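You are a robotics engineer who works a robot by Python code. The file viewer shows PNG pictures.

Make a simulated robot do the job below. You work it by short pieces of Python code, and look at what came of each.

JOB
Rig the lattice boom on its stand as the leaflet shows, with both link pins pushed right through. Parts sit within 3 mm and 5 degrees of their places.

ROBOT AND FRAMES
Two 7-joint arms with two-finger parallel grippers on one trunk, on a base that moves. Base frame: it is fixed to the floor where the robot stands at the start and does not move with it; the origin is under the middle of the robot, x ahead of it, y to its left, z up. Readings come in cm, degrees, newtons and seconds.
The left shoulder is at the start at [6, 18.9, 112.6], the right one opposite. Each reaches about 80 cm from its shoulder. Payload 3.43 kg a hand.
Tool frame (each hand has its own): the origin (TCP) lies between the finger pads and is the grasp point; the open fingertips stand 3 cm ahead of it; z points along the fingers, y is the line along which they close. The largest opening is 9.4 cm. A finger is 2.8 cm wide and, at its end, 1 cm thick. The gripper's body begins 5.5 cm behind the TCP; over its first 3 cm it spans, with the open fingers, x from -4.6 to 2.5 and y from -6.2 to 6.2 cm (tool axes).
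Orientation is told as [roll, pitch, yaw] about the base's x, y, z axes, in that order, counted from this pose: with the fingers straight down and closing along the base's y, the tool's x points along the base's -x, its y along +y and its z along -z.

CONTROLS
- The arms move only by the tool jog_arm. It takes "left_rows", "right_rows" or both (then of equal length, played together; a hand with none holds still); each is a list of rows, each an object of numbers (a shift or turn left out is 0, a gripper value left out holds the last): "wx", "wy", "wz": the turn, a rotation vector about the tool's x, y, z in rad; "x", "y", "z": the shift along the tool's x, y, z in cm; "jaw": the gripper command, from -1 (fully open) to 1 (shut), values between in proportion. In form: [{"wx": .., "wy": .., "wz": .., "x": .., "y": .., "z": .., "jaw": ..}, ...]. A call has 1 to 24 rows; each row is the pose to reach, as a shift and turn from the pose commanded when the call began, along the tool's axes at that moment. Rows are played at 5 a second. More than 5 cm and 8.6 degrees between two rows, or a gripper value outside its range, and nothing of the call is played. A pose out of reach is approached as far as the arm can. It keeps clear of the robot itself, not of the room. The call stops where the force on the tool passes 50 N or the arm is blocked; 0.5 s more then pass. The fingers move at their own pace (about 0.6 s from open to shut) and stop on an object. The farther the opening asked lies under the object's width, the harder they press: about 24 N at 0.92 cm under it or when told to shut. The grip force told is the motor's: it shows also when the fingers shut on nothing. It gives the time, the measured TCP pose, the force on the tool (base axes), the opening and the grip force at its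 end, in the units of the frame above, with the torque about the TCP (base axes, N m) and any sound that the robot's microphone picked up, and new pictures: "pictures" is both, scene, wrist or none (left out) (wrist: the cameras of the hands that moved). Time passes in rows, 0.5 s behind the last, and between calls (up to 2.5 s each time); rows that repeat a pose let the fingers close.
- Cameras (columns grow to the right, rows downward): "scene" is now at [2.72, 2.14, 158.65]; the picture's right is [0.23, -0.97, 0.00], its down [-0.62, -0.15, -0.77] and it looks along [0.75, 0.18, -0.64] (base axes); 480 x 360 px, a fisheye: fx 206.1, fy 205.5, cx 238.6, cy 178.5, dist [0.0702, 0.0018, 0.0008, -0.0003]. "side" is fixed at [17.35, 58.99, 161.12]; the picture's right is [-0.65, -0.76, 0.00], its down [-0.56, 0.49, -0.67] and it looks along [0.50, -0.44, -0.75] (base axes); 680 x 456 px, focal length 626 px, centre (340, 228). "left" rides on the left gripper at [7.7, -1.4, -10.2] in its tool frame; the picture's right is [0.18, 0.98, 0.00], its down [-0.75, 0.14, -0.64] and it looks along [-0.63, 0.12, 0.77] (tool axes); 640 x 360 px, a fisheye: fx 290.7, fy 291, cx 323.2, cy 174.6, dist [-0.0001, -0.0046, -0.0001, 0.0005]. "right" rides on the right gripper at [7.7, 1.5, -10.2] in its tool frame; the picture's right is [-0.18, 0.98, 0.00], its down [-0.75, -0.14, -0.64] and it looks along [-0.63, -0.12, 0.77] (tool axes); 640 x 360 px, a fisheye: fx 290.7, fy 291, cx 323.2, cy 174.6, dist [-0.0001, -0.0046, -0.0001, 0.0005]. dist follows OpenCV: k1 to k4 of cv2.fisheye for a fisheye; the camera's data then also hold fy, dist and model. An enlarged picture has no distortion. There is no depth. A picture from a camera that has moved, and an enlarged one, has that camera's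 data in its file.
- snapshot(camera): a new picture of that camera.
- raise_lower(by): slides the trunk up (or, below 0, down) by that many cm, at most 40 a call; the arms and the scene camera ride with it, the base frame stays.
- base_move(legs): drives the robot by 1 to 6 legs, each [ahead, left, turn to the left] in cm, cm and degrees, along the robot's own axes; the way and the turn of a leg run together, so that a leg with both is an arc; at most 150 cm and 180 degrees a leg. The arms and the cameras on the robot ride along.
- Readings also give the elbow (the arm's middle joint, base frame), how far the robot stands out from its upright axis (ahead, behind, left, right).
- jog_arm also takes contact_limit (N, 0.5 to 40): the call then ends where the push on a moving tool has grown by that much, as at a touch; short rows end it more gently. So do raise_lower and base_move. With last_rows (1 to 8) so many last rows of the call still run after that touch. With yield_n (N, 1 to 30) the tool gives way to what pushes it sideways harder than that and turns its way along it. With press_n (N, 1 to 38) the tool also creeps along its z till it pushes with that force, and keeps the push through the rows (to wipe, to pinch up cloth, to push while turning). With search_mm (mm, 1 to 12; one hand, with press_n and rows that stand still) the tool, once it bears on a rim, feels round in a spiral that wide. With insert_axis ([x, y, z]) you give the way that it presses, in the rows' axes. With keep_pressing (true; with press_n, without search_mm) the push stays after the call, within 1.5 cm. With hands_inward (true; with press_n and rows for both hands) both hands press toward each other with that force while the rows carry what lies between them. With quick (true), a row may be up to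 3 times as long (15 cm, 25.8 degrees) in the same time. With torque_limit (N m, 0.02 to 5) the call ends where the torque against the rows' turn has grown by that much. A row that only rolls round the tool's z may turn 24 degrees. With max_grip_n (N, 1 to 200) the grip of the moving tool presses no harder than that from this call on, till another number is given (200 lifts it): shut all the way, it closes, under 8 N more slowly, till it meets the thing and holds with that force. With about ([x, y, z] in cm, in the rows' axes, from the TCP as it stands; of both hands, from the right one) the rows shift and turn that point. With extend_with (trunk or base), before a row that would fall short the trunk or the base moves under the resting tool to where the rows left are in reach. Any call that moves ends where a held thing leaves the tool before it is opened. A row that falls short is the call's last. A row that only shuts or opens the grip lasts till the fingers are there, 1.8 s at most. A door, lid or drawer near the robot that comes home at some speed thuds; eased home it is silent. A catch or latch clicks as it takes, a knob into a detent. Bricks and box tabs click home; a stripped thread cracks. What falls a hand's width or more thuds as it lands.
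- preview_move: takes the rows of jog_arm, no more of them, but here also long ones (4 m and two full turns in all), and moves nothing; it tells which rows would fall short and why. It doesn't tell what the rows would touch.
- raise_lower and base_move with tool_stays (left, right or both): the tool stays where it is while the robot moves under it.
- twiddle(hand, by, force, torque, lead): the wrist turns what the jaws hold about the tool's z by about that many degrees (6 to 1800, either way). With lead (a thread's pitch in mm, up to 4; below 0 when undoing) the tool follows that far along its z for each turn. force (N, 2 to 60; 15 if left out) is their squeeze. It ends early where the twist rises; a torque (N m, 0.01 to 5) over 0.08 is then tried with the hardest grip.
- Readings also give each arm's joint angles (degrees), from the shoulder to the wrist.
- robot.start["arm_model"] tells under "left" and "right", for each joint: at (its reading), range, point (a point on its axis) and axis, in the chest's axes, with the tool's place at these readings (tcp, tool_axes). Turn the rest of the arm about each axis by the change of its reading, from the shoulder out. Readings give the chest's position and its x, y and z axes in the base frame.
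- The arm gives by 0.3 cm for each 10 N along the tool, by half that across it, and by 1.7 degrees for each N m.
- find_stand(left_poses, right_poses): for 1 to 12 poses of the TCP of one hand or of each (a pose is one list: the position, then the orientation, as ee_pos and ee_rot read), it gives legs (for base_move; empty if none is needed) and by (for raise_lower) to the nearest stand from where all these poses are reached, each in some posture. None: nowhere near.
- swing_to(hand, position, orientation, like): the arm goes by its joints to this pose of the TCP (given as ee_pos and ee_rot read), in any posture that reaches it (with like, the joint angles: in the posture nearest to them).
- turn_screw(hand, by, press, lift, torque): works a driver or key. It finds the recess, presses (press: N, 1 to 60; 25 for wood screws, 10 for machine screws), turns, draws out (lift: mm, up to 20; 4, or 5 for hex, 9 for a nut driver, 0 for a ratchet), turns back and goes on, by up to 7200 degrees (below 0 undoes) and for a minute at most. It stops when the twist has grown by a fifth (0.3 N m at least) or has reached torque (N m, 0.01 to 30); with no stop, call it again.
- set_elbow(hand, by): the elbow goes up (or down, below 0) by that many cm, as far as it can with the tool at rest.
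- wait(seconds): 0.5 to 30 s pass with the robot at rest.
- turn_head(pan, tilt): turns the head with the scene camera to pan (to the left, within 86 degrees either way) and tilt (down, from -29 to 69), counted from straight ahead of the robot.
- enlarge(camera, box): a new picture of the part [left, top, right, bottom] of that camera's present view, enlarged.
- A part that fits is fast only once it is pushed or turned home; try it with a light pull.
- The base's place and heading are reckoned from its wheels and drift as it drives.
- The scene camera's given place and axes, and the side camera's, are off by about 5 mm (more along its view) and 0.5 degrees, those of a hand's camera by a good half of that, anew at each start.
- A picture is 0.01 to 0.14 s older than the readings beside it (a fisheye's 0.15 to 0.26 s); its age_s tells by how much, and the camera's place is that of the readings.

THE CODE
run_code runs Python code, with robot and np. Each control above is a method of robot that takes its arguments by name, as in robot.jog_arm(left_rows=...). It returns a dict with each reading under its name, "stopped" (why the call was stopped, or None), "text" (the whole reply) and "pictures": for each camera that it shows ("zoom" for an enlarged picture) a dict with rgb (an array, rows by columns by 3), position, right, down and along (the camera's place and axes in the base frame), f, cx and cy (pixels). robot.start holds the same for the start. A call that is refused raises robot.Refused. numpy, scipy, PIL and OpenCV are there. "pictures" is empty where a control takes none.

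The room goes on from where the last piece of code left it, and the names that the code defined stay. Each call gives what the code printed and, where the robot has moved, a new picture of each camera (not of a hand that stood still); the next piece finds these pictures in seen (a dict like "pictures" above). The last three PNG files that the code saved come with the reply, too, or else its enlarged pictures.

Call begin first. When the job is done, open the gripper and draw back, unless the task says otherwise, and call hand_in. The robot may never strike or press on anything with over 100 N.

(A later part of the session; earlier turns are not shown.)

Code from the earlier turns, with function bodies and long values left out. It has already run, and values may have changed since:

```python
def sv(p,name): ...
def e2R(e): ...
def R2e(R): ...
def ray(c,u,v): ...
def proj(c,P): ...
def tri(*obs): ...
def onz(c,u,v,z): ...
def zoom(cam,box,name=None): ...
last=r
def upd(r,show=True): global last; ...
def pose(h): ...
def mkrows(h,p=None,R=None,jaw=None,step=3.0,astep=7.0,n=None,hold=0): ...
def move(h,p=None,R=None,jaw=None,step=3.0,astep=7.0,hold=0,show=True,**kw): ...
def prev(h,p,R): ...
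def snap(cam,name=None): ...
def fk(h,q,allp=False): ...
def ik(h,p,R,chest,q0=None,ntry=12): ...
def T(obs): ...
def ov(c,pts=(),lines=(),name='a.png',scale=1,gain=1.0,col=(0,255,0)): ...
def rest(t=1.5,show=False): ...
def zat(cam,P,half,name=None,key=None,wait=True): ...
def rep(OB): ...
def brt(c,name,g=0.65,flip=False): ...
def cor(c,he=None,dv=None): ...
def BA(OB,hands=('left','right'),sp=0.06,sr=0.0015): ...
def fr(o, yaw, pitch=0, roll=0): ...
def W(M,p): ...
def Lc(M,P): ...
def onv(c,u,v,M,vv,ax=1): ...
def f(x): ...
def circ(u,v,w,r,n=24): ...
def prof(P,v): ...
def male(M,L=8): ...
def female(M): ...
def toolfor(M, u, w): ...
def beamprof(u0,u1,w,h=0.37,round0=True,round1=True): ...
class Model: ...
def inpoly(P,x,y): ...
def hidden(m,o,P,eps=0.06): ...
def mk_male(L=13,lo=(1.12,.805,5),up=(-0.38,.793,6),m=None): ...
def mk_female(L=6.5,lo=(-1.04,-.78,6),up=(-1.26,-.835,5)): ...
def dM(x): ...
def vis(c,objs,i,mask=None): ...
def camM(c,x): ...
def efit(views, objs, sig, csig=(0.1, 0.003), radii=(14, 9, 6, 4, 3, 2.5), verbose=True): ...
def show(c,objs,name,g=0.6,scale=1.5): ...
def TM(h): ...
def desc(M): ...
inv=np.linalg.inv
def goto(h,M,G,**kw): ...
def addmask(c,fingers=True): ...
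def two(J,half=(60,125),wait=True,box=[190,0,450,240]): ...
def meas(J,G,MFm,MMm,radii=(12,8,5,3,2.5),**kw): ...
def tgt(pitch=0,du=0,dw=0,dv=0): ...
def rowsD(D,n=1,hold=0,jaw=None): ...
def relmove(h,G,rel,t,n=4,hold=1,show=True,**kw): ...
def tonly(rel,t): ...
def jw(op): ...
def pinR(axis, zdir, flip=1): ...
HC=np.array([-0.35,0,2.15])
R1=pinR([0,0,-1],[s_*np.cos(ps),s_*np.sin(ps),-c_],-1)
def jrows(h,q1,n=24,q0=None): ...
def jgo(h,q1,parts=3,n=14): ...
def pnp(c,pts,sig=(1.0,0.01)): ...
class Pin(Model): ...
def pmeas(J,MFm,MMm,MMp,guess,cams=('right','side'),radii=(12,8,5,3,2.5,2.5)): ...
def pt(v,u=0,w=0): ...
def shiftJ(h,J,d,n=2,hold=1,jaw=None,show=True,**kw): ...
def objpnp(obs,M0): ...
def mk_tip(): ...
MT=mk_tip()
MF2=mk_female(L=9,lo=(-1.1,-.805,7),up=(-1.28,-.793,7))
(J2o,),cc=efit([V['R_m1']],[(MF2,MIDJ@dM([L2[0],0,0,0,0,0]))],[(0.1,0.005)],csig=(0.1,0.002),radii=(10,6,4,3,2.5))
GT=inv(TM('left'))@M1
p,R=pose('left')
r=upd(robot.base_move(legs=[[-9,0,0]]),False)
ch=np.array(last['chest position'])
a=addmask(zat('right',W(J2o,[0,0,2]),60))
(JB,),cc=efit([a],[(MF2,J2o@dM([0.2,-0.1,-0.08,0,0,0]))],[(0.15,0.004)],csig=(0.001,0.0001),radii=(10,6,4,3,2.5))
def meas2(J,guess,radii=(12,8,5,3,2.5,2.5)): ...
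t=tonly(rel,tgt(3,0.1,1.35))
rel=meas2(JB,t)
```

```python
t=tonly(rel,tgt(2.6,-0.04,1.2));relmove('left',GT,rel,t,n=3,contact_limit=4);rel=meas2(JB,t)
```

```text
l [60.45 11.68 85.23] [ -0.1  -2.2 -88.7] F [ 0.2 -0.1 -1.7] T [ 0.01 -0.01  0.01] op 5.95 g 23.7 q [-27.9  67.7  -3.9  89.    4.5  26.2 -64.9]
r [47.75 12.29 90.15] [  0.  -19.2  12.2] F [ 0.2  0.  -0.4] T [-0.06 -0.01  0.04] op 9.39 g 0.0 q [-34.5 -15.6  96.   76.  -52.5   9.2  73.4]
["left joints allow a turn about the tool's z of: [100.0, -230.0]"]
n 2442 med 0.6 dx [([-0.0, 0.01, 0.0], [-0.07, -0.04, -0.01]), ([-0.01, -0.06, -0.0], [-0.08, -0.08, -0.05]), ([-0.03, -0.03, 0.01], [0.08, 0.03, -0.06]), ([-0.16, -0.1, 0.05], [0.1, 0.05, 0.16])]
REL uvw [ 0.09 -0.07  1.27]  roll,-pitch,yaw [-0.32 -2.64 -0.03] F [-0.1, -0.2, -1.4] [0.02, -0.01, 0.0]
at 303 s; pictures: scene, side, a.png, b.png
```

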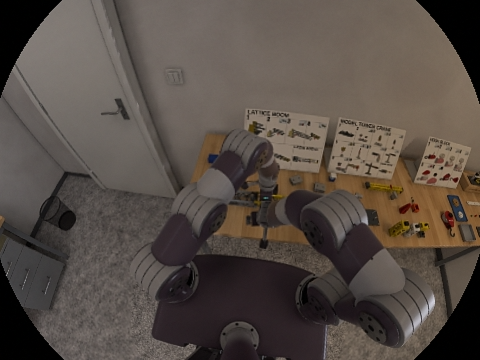

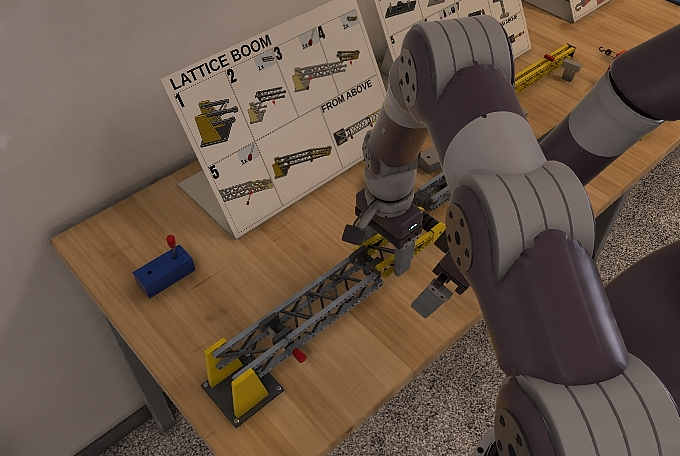

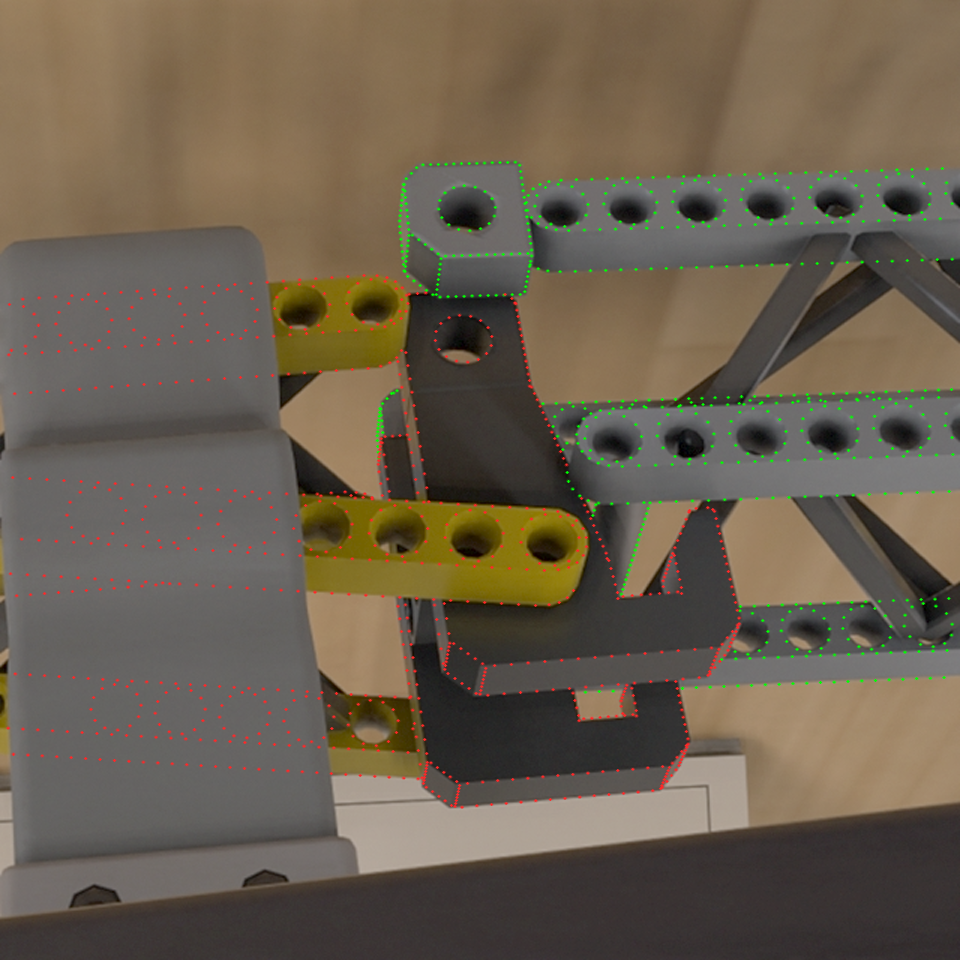

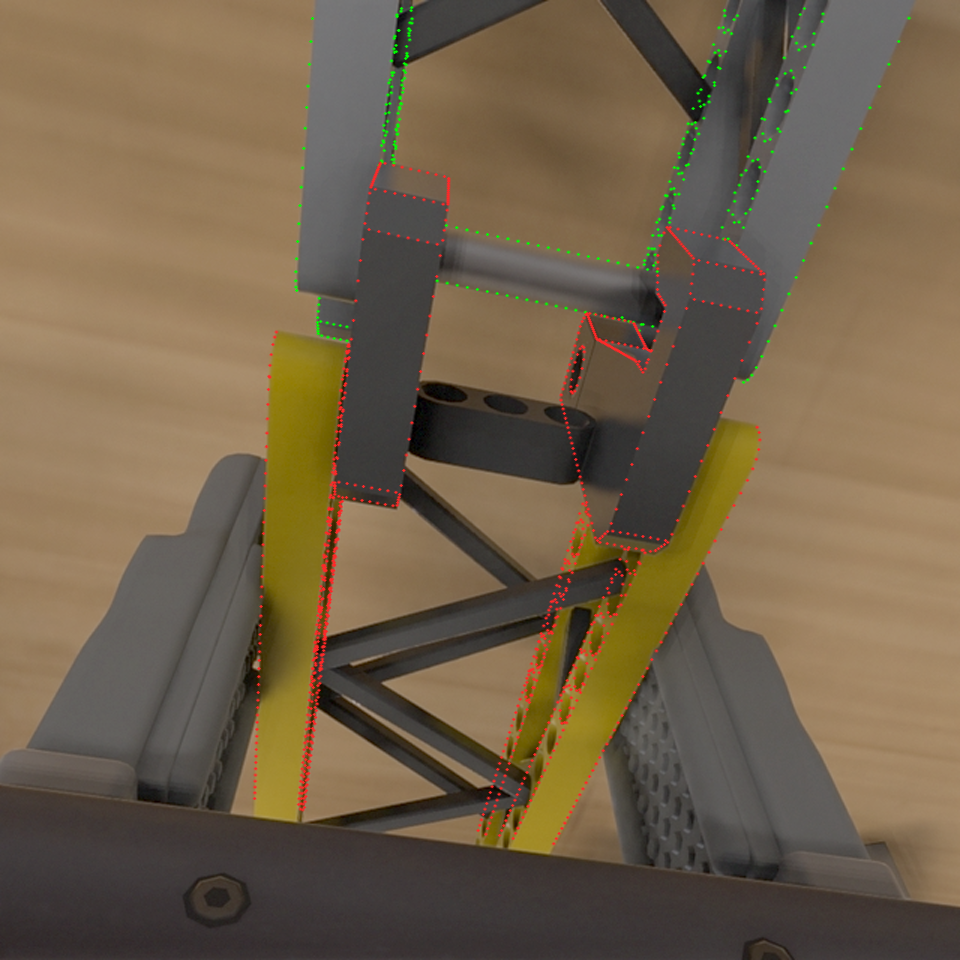

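```python
t=tonly(rel,tgt(2.6,-0.04,1.15,0.03));relmove('left',GT,rel,t,n=2,contact_limit=3,show=False);rel=meas2(JB,t)
if abs(rel[1,3])<0.06:
    t=tonly(rel,tgt(2.6,-0.03,0.12));r=relmove('left',GT,rel,t,n=10,contact_limit=3);rest();rel=meas2(JB,t if not r['stopped'] else inv(JB)@TM('left')@GT)
```

```text
n 2468 med 0.58 dx [([-0.0, 0.01, 0.0], [-0.06, -0.04, 0.0]), ([0.02, -0.01, 0.04], [-0.05, -0.01, -0.0]), ([-0.03, -0.04, 0.0], [0.06, 0.01, -0.05]), ([-0.21, 0.01, -0.01], [0.08, -0.01, 0.12])]
REL uvw [0.13 0.01 1.26]  roll,-pitch,yaw [-0.32 -2.61 -0.04] F [-0.4, 0.0, 0.2] [0.04, -0.01, 0.0]
l [60.54 11.62 84.48] [ -0.1  -2.1 -88.7] F [ 0.4  0.6 -1. ] T [ 0.04 -0.01  0.01] op 5.95 g 23.8 q [-27.8  68.8  -3.7  88.    4.6  25.9 -65. ]
r [47.76 12.3  90.15] [  0.  -19.2  12.2] F [ 0.6 -0.9  0.4] T [-0.04 -0.01 -0.01] op 9.39 g 0.0 q [-34.5 -15.6  96.   76.  -52.5   9.2  73.4]
STOPPED stopped in row 9 (left hand): the force on the tool changed by as much as was asked; the commanded pose now lies on the row's line, as far along as the tool got
["left joints allow a turn about the tool's z of: [100.0, -230.0]", "stopped in row 9 (left hand): the force on the tool changed by as much as was asked; the commanded pose now lies on the row's line, as far along as the tool got"]
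n 2371 med 0.58 dx [([-0.0, 0.01, -0.0], [-0.06, -0.03, -0.02]), ([0.07, -0.06, 0.14], [0.04, 0.23, -0.03]), ([-0.03, -0.04, 0.02], [0.06, 0.02, -0.03]), ([-0.2, 0.04, -0.01], [0.01, 0.03, 0.08])]
REL uvw [0.09 0.05 0.62]  roll,-pitch,yaw [-0.35 -2.65 -0.07] F [0.4, 0.2, -0.2] [0.03, -0.04, 0.01]
at 310 s; pictures: scene, left, side, a.png, b.png
```

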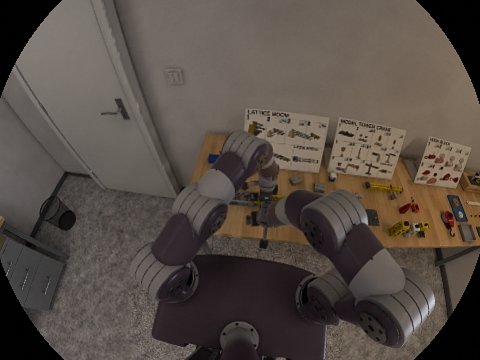

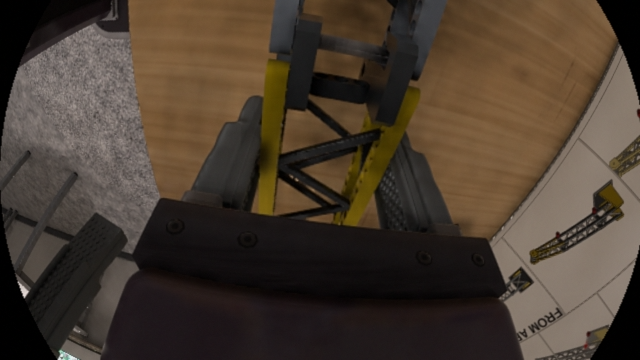

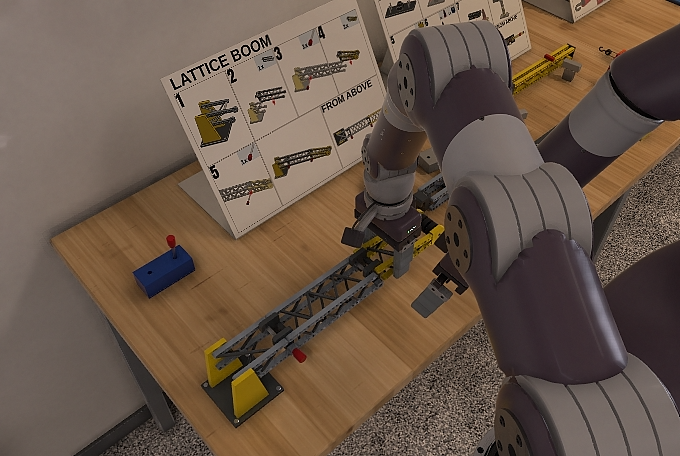

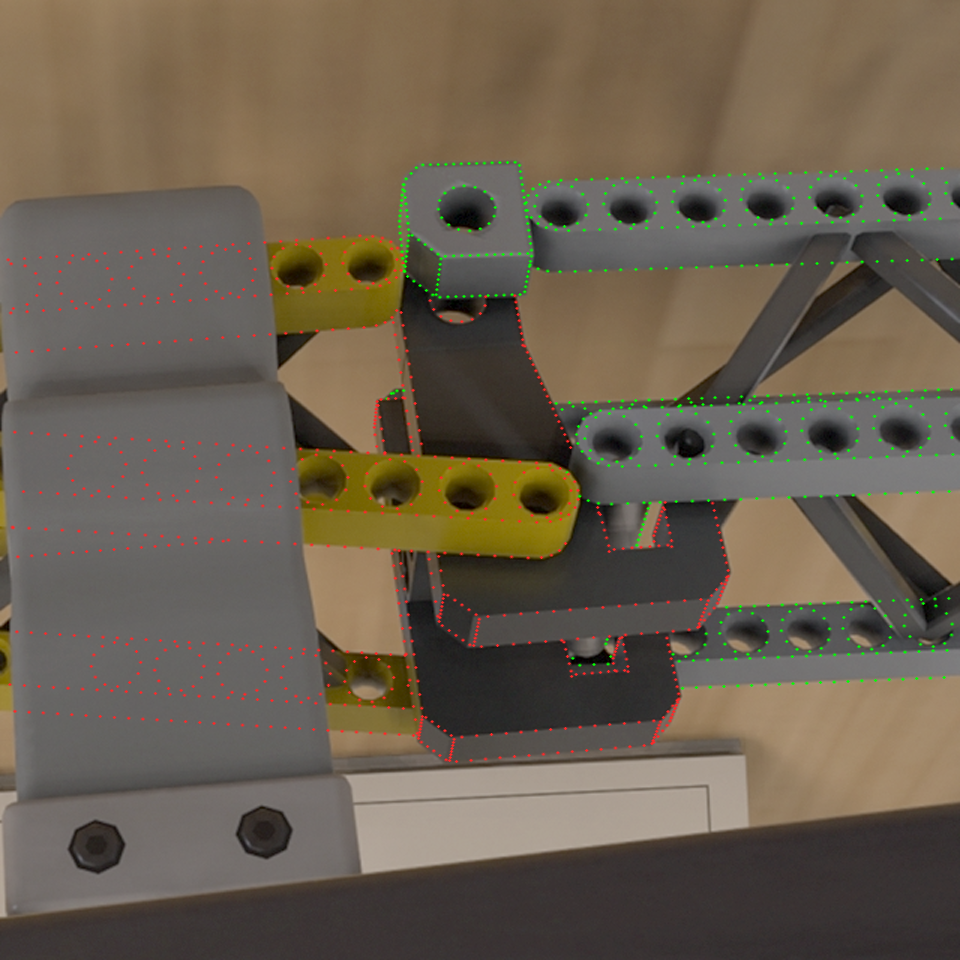

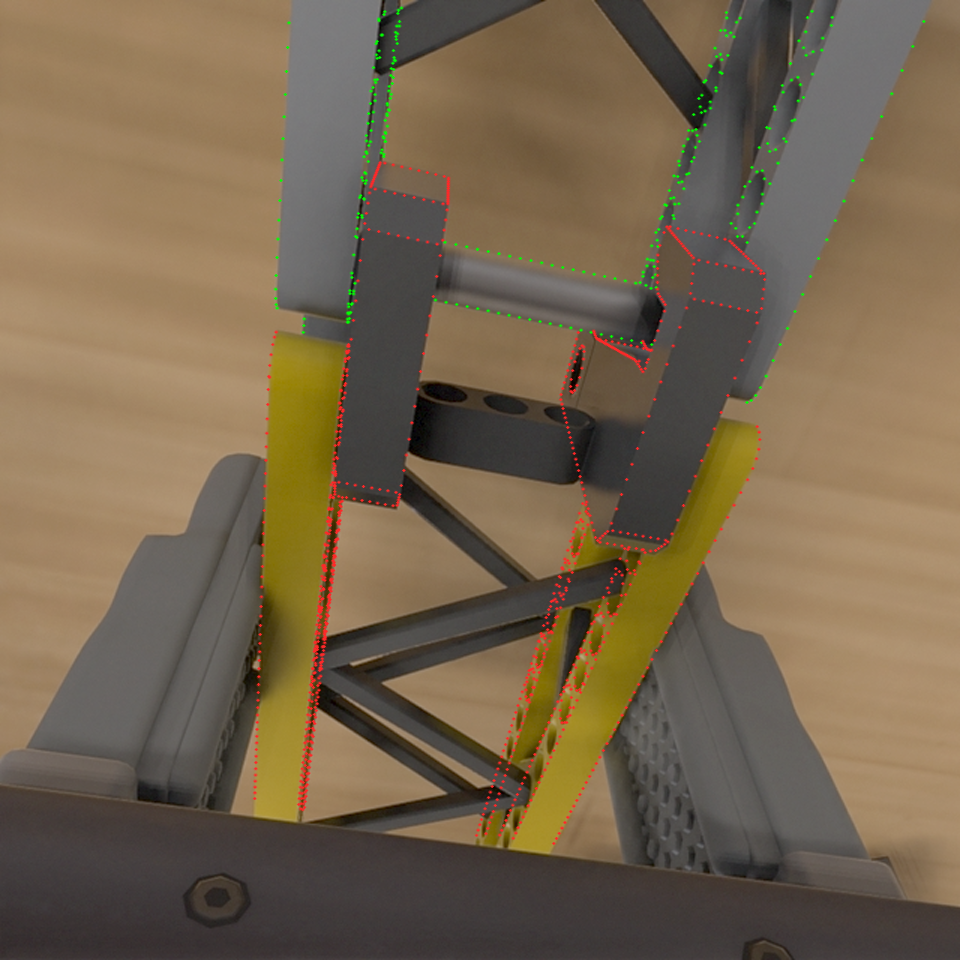

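```python
t=tonly(rel,tgt(2.6,-0.02,0.1,-0.02));r=relmove('left',GT,rel,t,n=6,contact_limit=4);rest();rel=meas2(JB,t if not r['stopped'] else inv(JB)@TM('left')@GT)
```

```text
l [60.58 11.53 84.25] [ -0.1  -2.1 -88.7] F [1.2 2.  0.2] T [0.05 0.01 0.02] op 5.95 g 24.3 q [-28.   69.3  -3.5  87.7   4.5  25.5 -64.8]
r [47.75 12.32 90.15] [  0.  -19.2  12.2] F [ 0.2  0.  -0.5] T [ 0.02 -0.03  0.02] op 9.39 g 0.1 q [-34.5 -15.6  96.   76.  -52.5   9.2  73.4]
["left joints allow a turn about the tool's z of: [100.0, -230.0]"]
n 2265 med 0.58 dx [([-0.0, 0.0, -0.0], [-0.06, -0.03, -0.01]), ([-0.0, -0.04, 0.01], [0.02, -0.01, 0.12]), ([-0.03, -0.03, 0.02], [0.04, 0.02, -0.07]), ([-0.09, 0.08, 0.01], [0.02, 0.03, 0.15])]
REL uvw [ 0.12 -0.06  0.18]  roll,-pitch,yaw [-0.27 -2.63  0.05] F [1.2, 1.8, -0.4] [0.03, -0.01, 0.02]
at 315 s; pictures: scene, left, side, a.png, b.png
```

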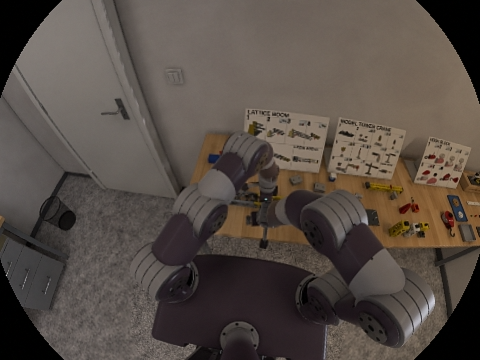

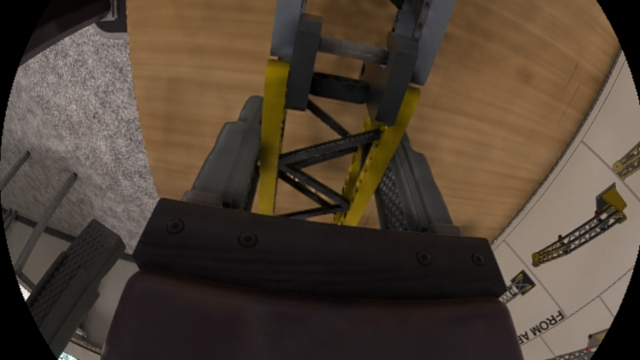

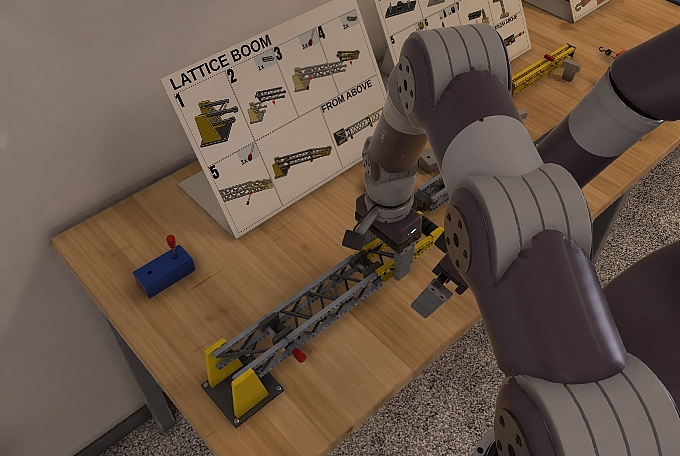

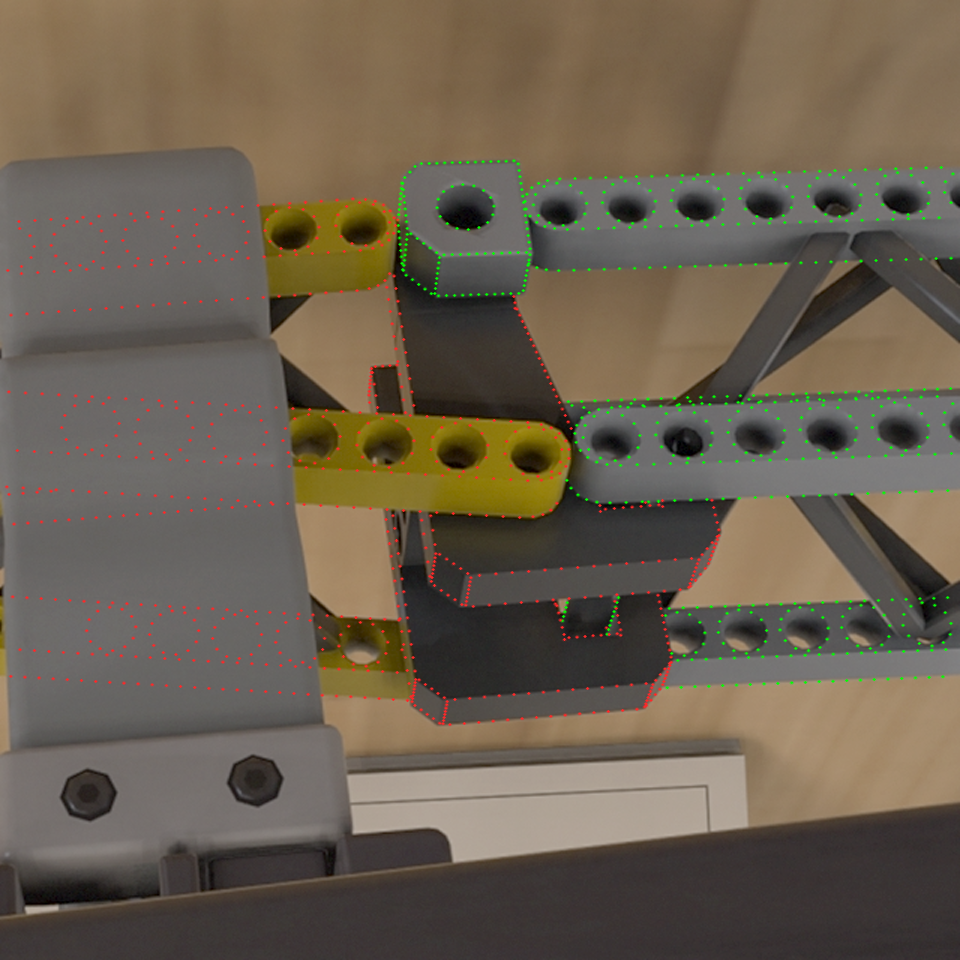

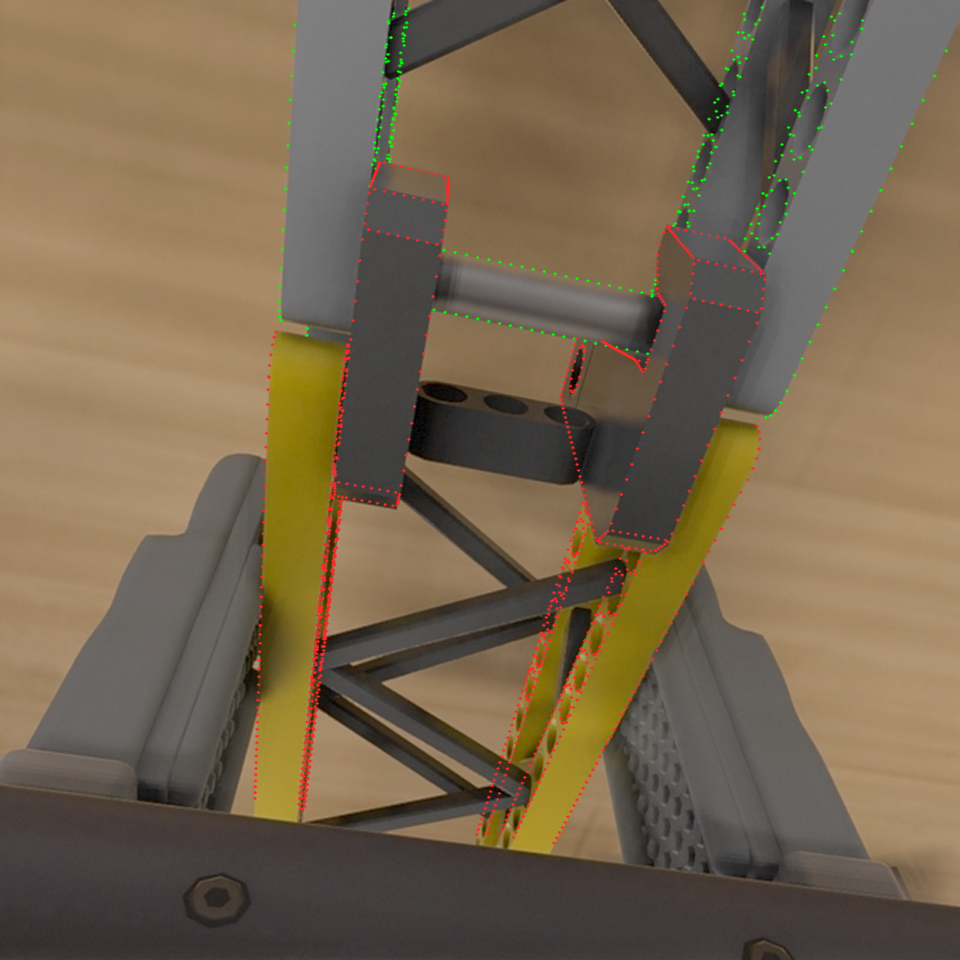

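```python
t=tgt(0.3,-0.03,0.0,0.0);r=relmove('left',GT,rel,t,n=8,contact_limit=4);rest();rel=meas2(JB,t if not r['stopped'] else inv(JB)@TM('left')@GT)
```

```text
l [60.55 11.66 83.7 ] [  0.1  -0.1 -88.6] F [0.7 2.7 0.8] T [0.09 0.04 0.02] op 5.95 g 24.1 q [-28.9  70.3  -3.7  86.4  -0.2  26.8 -59.7]
r [47.76 12.33 90.15] [  0.  -19.2  12.2] F [-0.4 -0.5 -0.7] T [-0.01 -0.01  0.01] op 9.39 g 0.0 q [-34.5 -15.6  96.   75.9 -52.5   9.2  73.4]
["left joints allow a turn about the tool's z of: [110.0, -230.0]"]
n 2262 med 0.56 dx [([-0.0, 0.0, -0.0], [-0.05, -0.01, -0.03]), ([0.02, -0.03, -0.03], [-0.14, -0.11, 0.05]), ([-0.04, -0.01, -0.02], [0.05, 0.04, -0.06]), ([-0.1, 0.09, -0.07], [-0.02, 0.08, 0.13])]
REL uvw [ 0.01 -0.03 -0.01]  roll,-pitch,yaw [-0.08 -0.4   0.08] F [-0.2, 3.3, 0.7] [0.09, 0.03, -0.01]
at 320 s; pictures: scene, left, side, a.png, b.png
```

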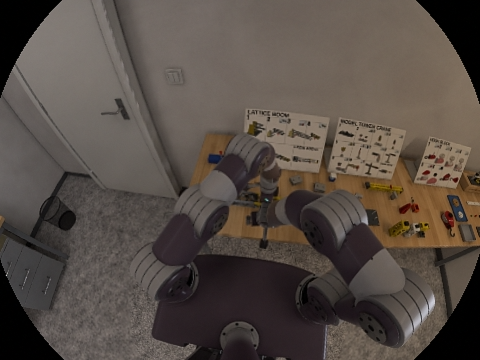

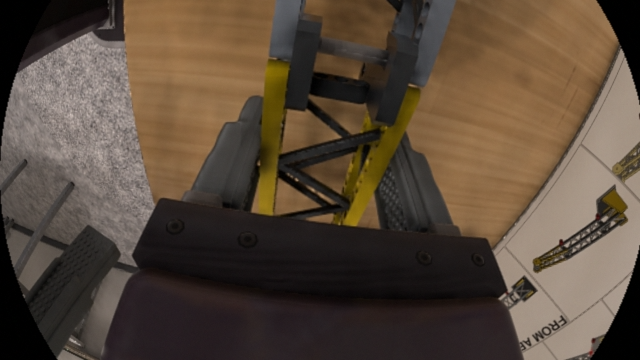

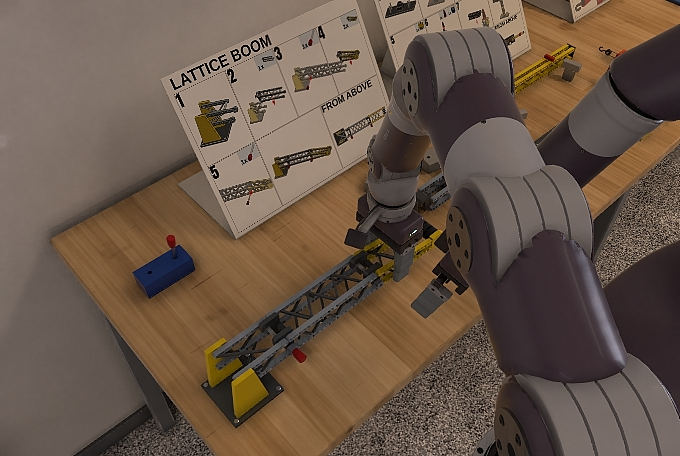

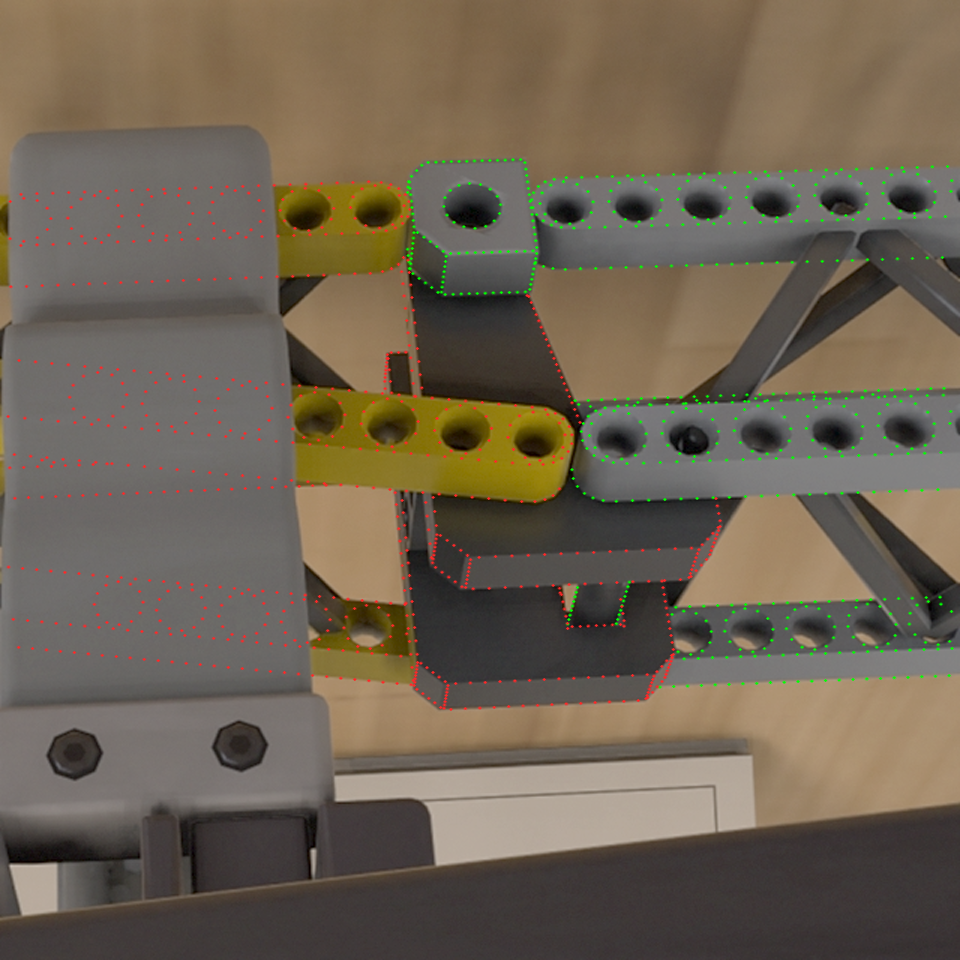

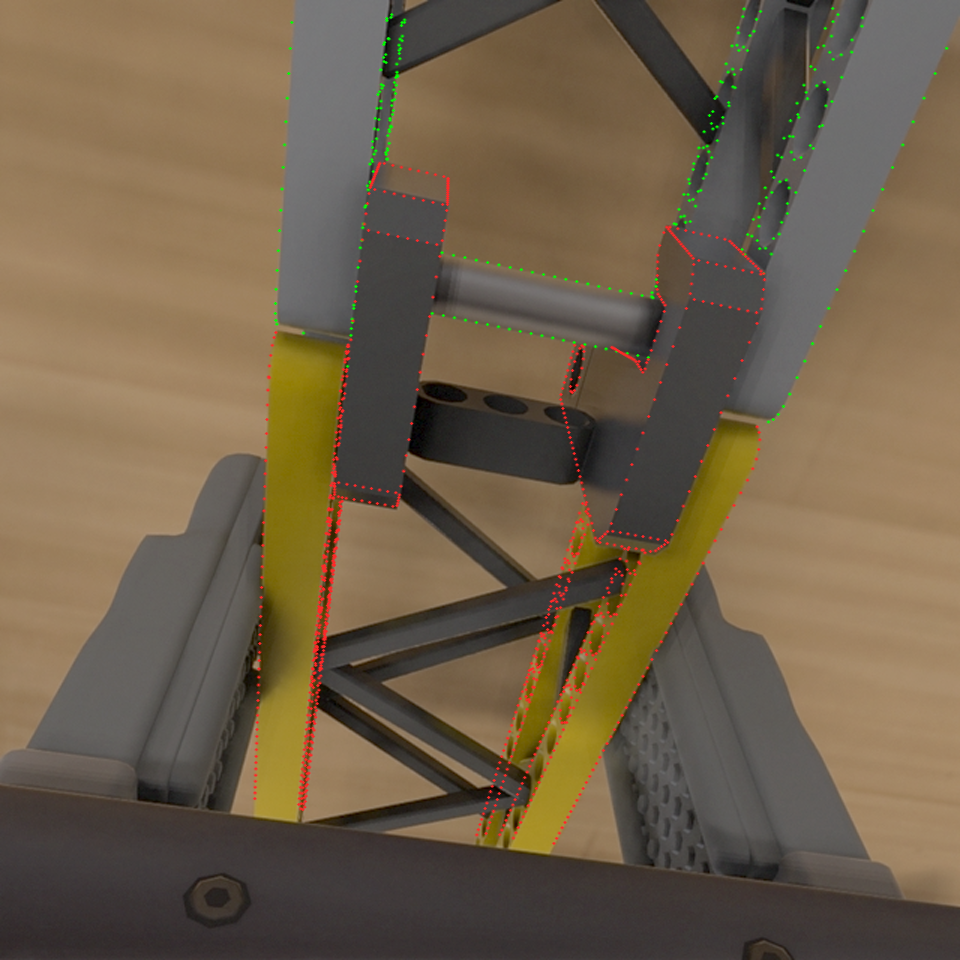

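```python
upd(robot.jog_arm(left_rows=[{'jaw':jw(o)} for o in(5.3,5.6,5.8,6.0,6.2,6.4,6.8,7.3,7.8,7.8)]))
p,R=pose('left');move('left',p+[0,0,7],R,step=1,contact_limit=4,show=False)
move('left',[62,28,99],[0,0,-95],show=False)
a=addmask(zat('right',W(JB,[1,0,1.8]),70))
(J2,M2),cc=efit([a],[(MF2,JB),(MT,JB)],[(0.02,0.002),(0.05,0.01)],csig=(0.12,0.003),radii=(8,5,3,2.5,2.5))
print(desc(inv(J2)@M2));show(cc[0],[(MF2,J2),(MT,M2)],'a.png');TREL=inv(J2)@M2
```

```text
l [60.51 11.55 83.79] [  0.1   0.2 -88.6] F [0.8 0.3 0.2] T [0.02 0.   0.  ] op 7.85 g 0.1 q [-29.   70.4  -3.8  86.1  -0.6  27.2 -59.1]
r [47.75 12.29 90.15] [  0.  -19.2  12.2] F [0.1 0.4 1.1] T [0.02 0.   0.03] op 9.39 g 0.1 q [-34.5 -15.6  96.   76.  -52.5   9.2  73.4]
["left joints allow a turn about the tool's z of: [110.0, -230.0]"]
n 1422 med 0.46 dx [([-0.0, 0.01, 0.0], [0.01, -0.01, -0.01]), ([-0.01, -0.05, -0.01], [-0.19, 0.12, 0.01]), ([-0.07, -0.05, 0.05], [0.04, -0.05, -0.01])]
uvw [-0.01 -0.06 -0.01]  roll,-pitch,yaw [-0.19  0.12  0.02]
at 330 s; pictures: scene, left, side, a.png
```

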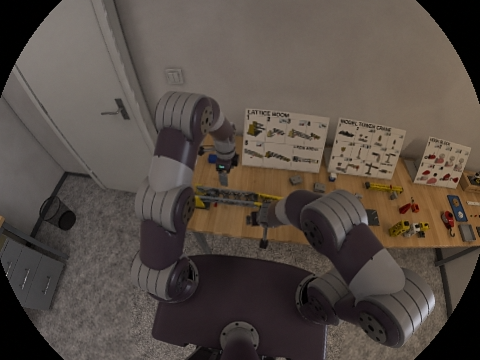

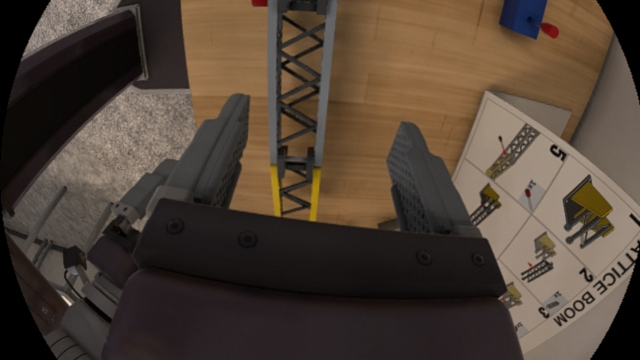

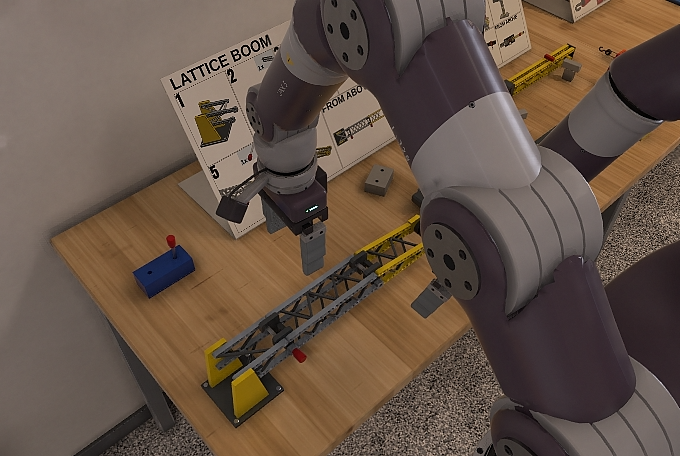

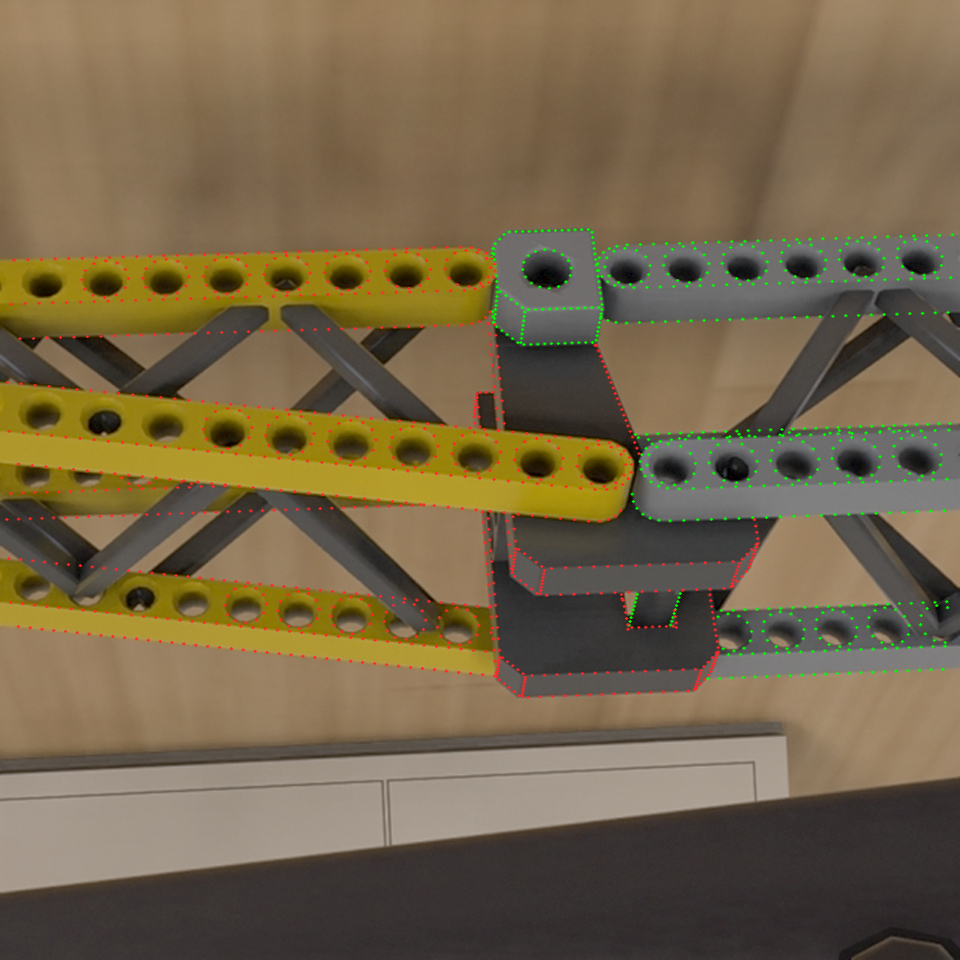

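```python
move('right',[47,6,96],[0,-8,12],show=False);move('right',[46,-3,99],[0,0,15],show=False)
move('left',[62,38,99],[0,0,-50],show=False)
r=upd(robot.base_move(legs=[[9,5,0]]));ch=np.array(last['chest position']);print(r['robot x, y, heading'],ch)
move('left',[76,36,92],[0,-12,0],show=False)
zat('left',[85.6,37.5,81],55,'a.png','Q1')
move('left',[81,44,92],[0,-5,-65])
zat('left',[85.6,37.5,81],55,'b.png','Q2');
```

```text
l [70.99 42.92 99.06] [  0.1   0.  -49.8] F [-0.3 -0.1 -0.5] T [ 0.03 -0.05  0.01] op 7.85 g 0.1 q [  5.3  41.3   0.6 103.2  -0.1  34.6 -55.1]
r [54.89  2.05 99.22] [-0.1 -0.1 15.4] F [-1.1 -0.4 -0.4] T [-0.01  0.02 -0.03] op 9.39 g 0.0 q [ -1.8  29.7  -7.5 146.5  -0.2  11.1 -13.3]
[22.85, 19.65, 0.0] [ 23.18  20.11 118.45]
l [80.86 43.93 92.1 ] [  0.   -4.8 -65. ] F [-0.1 -0.7  0.5] T [0.02 0.01 0.03] op 7.85 g 0.0 q [  7.2  64.3  -1.4  72.5   6.8  43.1 -77.2]
r [54.93  2.05 99.2 ] [-0.2 -0.1 15.3] F [-0.1 -0.8  0.2] T [-0.01 -0.04 -0.01] op 9.39 g 0.1 q [ -1.8  29.7  -7.5 146.5  -0.2  11.1 -13.3]
["left joints allow a turn about the tool's z of: [90.0, -250.0]"]
at 344 s; pictures: scene, right, left, side, a.png, b.png
```

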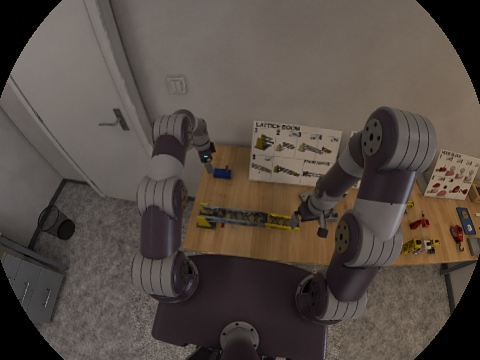

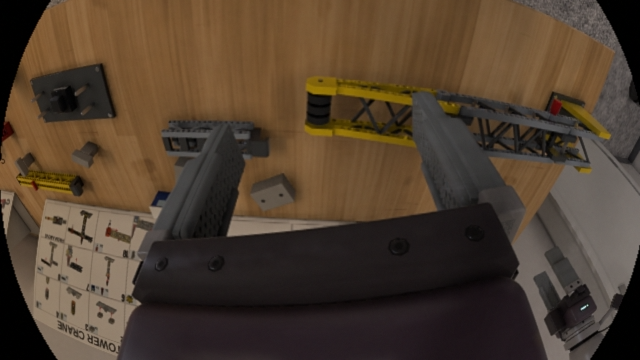

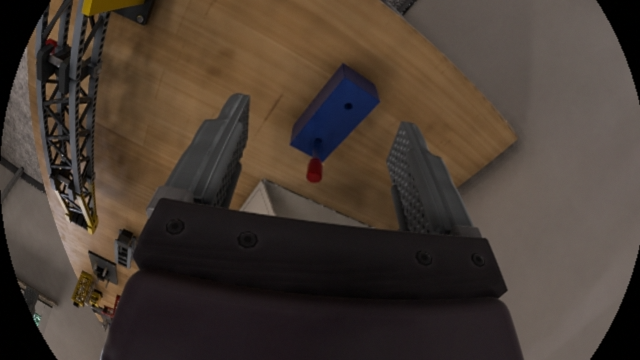

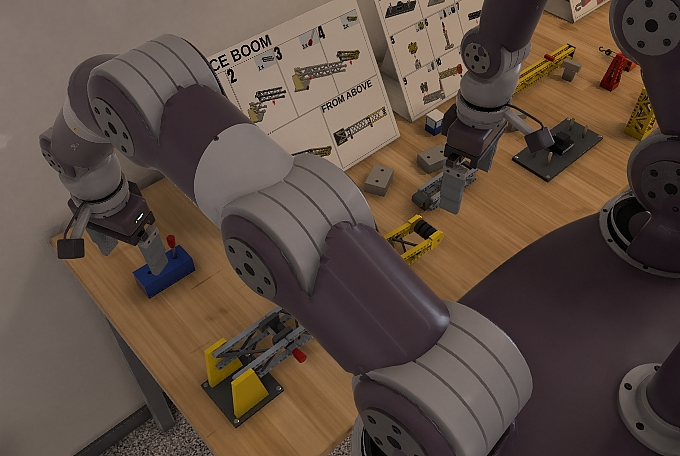

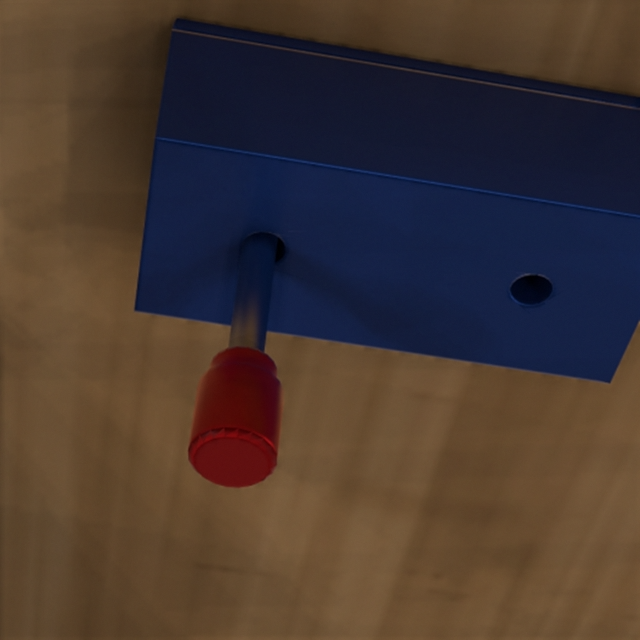

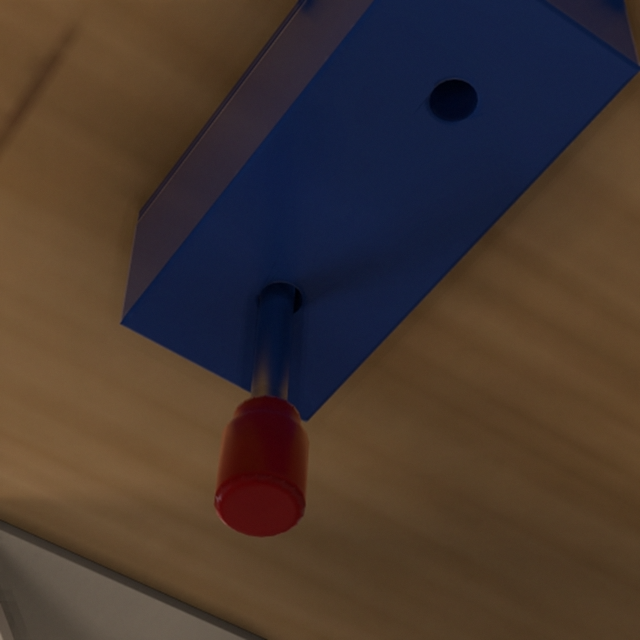

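```python
OQ={'top':[('Q1',232,461),('Q2',259,509)],'hole':[('Q1',263,249),('Q2',280,299)],'holeB':[('Q1',531,289),('Q2',453,101)],'c1':[('Q1',157,138),('Q2',122,323)]}
rep(OQ);hA=T(OQ['hole'])[0];tA=T(OQ['top'])[0]
lat=R1[:,1];hc=hA+(tA-hA)*0.81;hc=hc-lat*((hc-hA)@lat)
gp=hc-R1@HC;print(hc,gp)
move('left',[75,45,102],[0,0,-110],jaw=jw(4.0),show=False)
hv=gp-5*R1[:,2]+[0,0,8]
qs=ik('left',hv,R1,ch,[14,40,35,80,-70,-37,-148],1);print(qs)
q0=np.array(last['left_joint angles'])
for t in np.linspace(0,1,6):
    P,Rt=fk('left',q0+(qs[0]-q0)*t);print(P+ch,Rt[:,2])
```

```text
top [85.43 36.33 84.17] [('Q1', [0.1, -0.2]), ('Q2', [0.0, 0.2])]
hole [85.48 36.53 79.2 ] [('Q1', [0.8, -1.1]), ('Q2', [0.4, 1.3])]
holeB [85.41 41.35 79.17] [('Q1', [0.0, -0.1]), ('Q2', [0.0, 0.1])]
c1 [83.54 34.43 79.17] [('Q1', [-0.2, 0.2]), ('Q2', [-0.1, -0.3])]
[85.52 36.51 83.22] [84.29 37.22 84.87]
[array([  11.91,   35.94,   36.59,   84.77,  -61.61,  -35.6 , -153.59])]
[ 75.1   45.06 102.2 ] [ 0.01 -0.   -1.  ]
[78.05 48.41 99.99] [ 0.2   0.13 -0.97]
[80.86 49.44 98.58] [ 0.39  0.16 -0.9 ]
[82.78 47.94 97.53] [ 0.56  0.07 -0.82]
[83.03 44.23 96.65] [ 0.66 -0.13 -0.74]
[80.97 39.14 96.09] [ 0.66 -0.38 -0.64]
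at 346 s; pictures: scene, left, side
```

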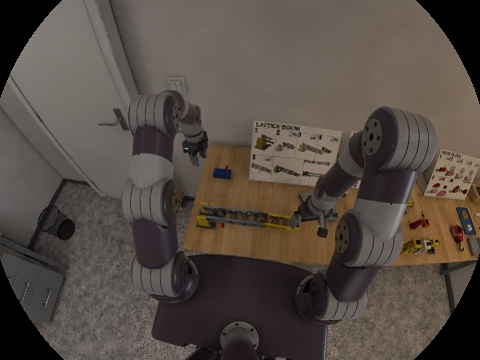

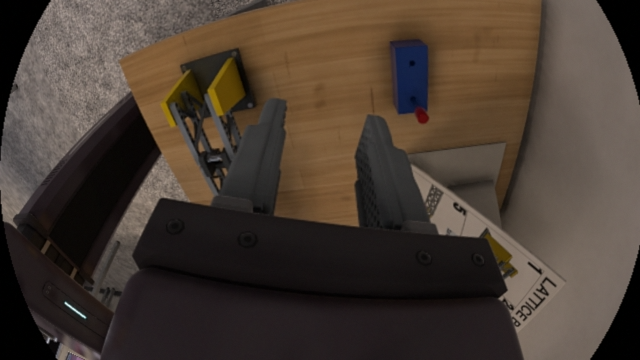

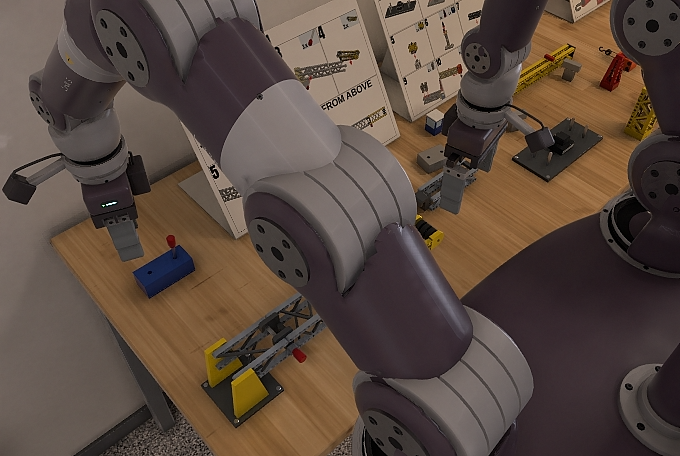

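```python
upd(robot.swing_to(hand='left',position=hv.tolist(),orientation=R2e(R1).tolist(),like=qs[0].tolist()),False)
move('left',gp-4.5*R1[:,2],R1,step=2,show=False);rest()
move('left',gp-1.5*R1[:,2],R1,step=1,jaw=jw(3.4),contact_limit=4,show=False);rest()
move('left',gp,R1,step=0.5,contact_limit=4)
c=zat('left',hA+[0,0,3.3],60,None,'Q4');ov(c,[tA,hA],name='a.png',gain=1.5);print(Lc(TM('left'),tA))
```

```text
l [84.26 37.38 84.74] [  0.   50.1 149.9] F [ 0.2  0.3 -0.3] T [-0.02 -0.04 -0.01] op 3.42 g 0.1 q [   8.5   59.2   34.4   65.7  -54.9  -35.9 -158. ]
r [54.88  1.95 99.22] [-0.2 -0.1 15.3] F [-0.4 -0.2 -0.1] T [-0.01 -0.04  0.05] op 9.39 g 0.0 q [ -1.8  31.1 -10.2 147.9  -0.2  11.  -13.3]
["left joints allow a turn about the tool's z of: [50.0, -330.0]"]
[[0.53 0.29 1.57]]
at 357 s; pictures: scene, left, side, a.png
```

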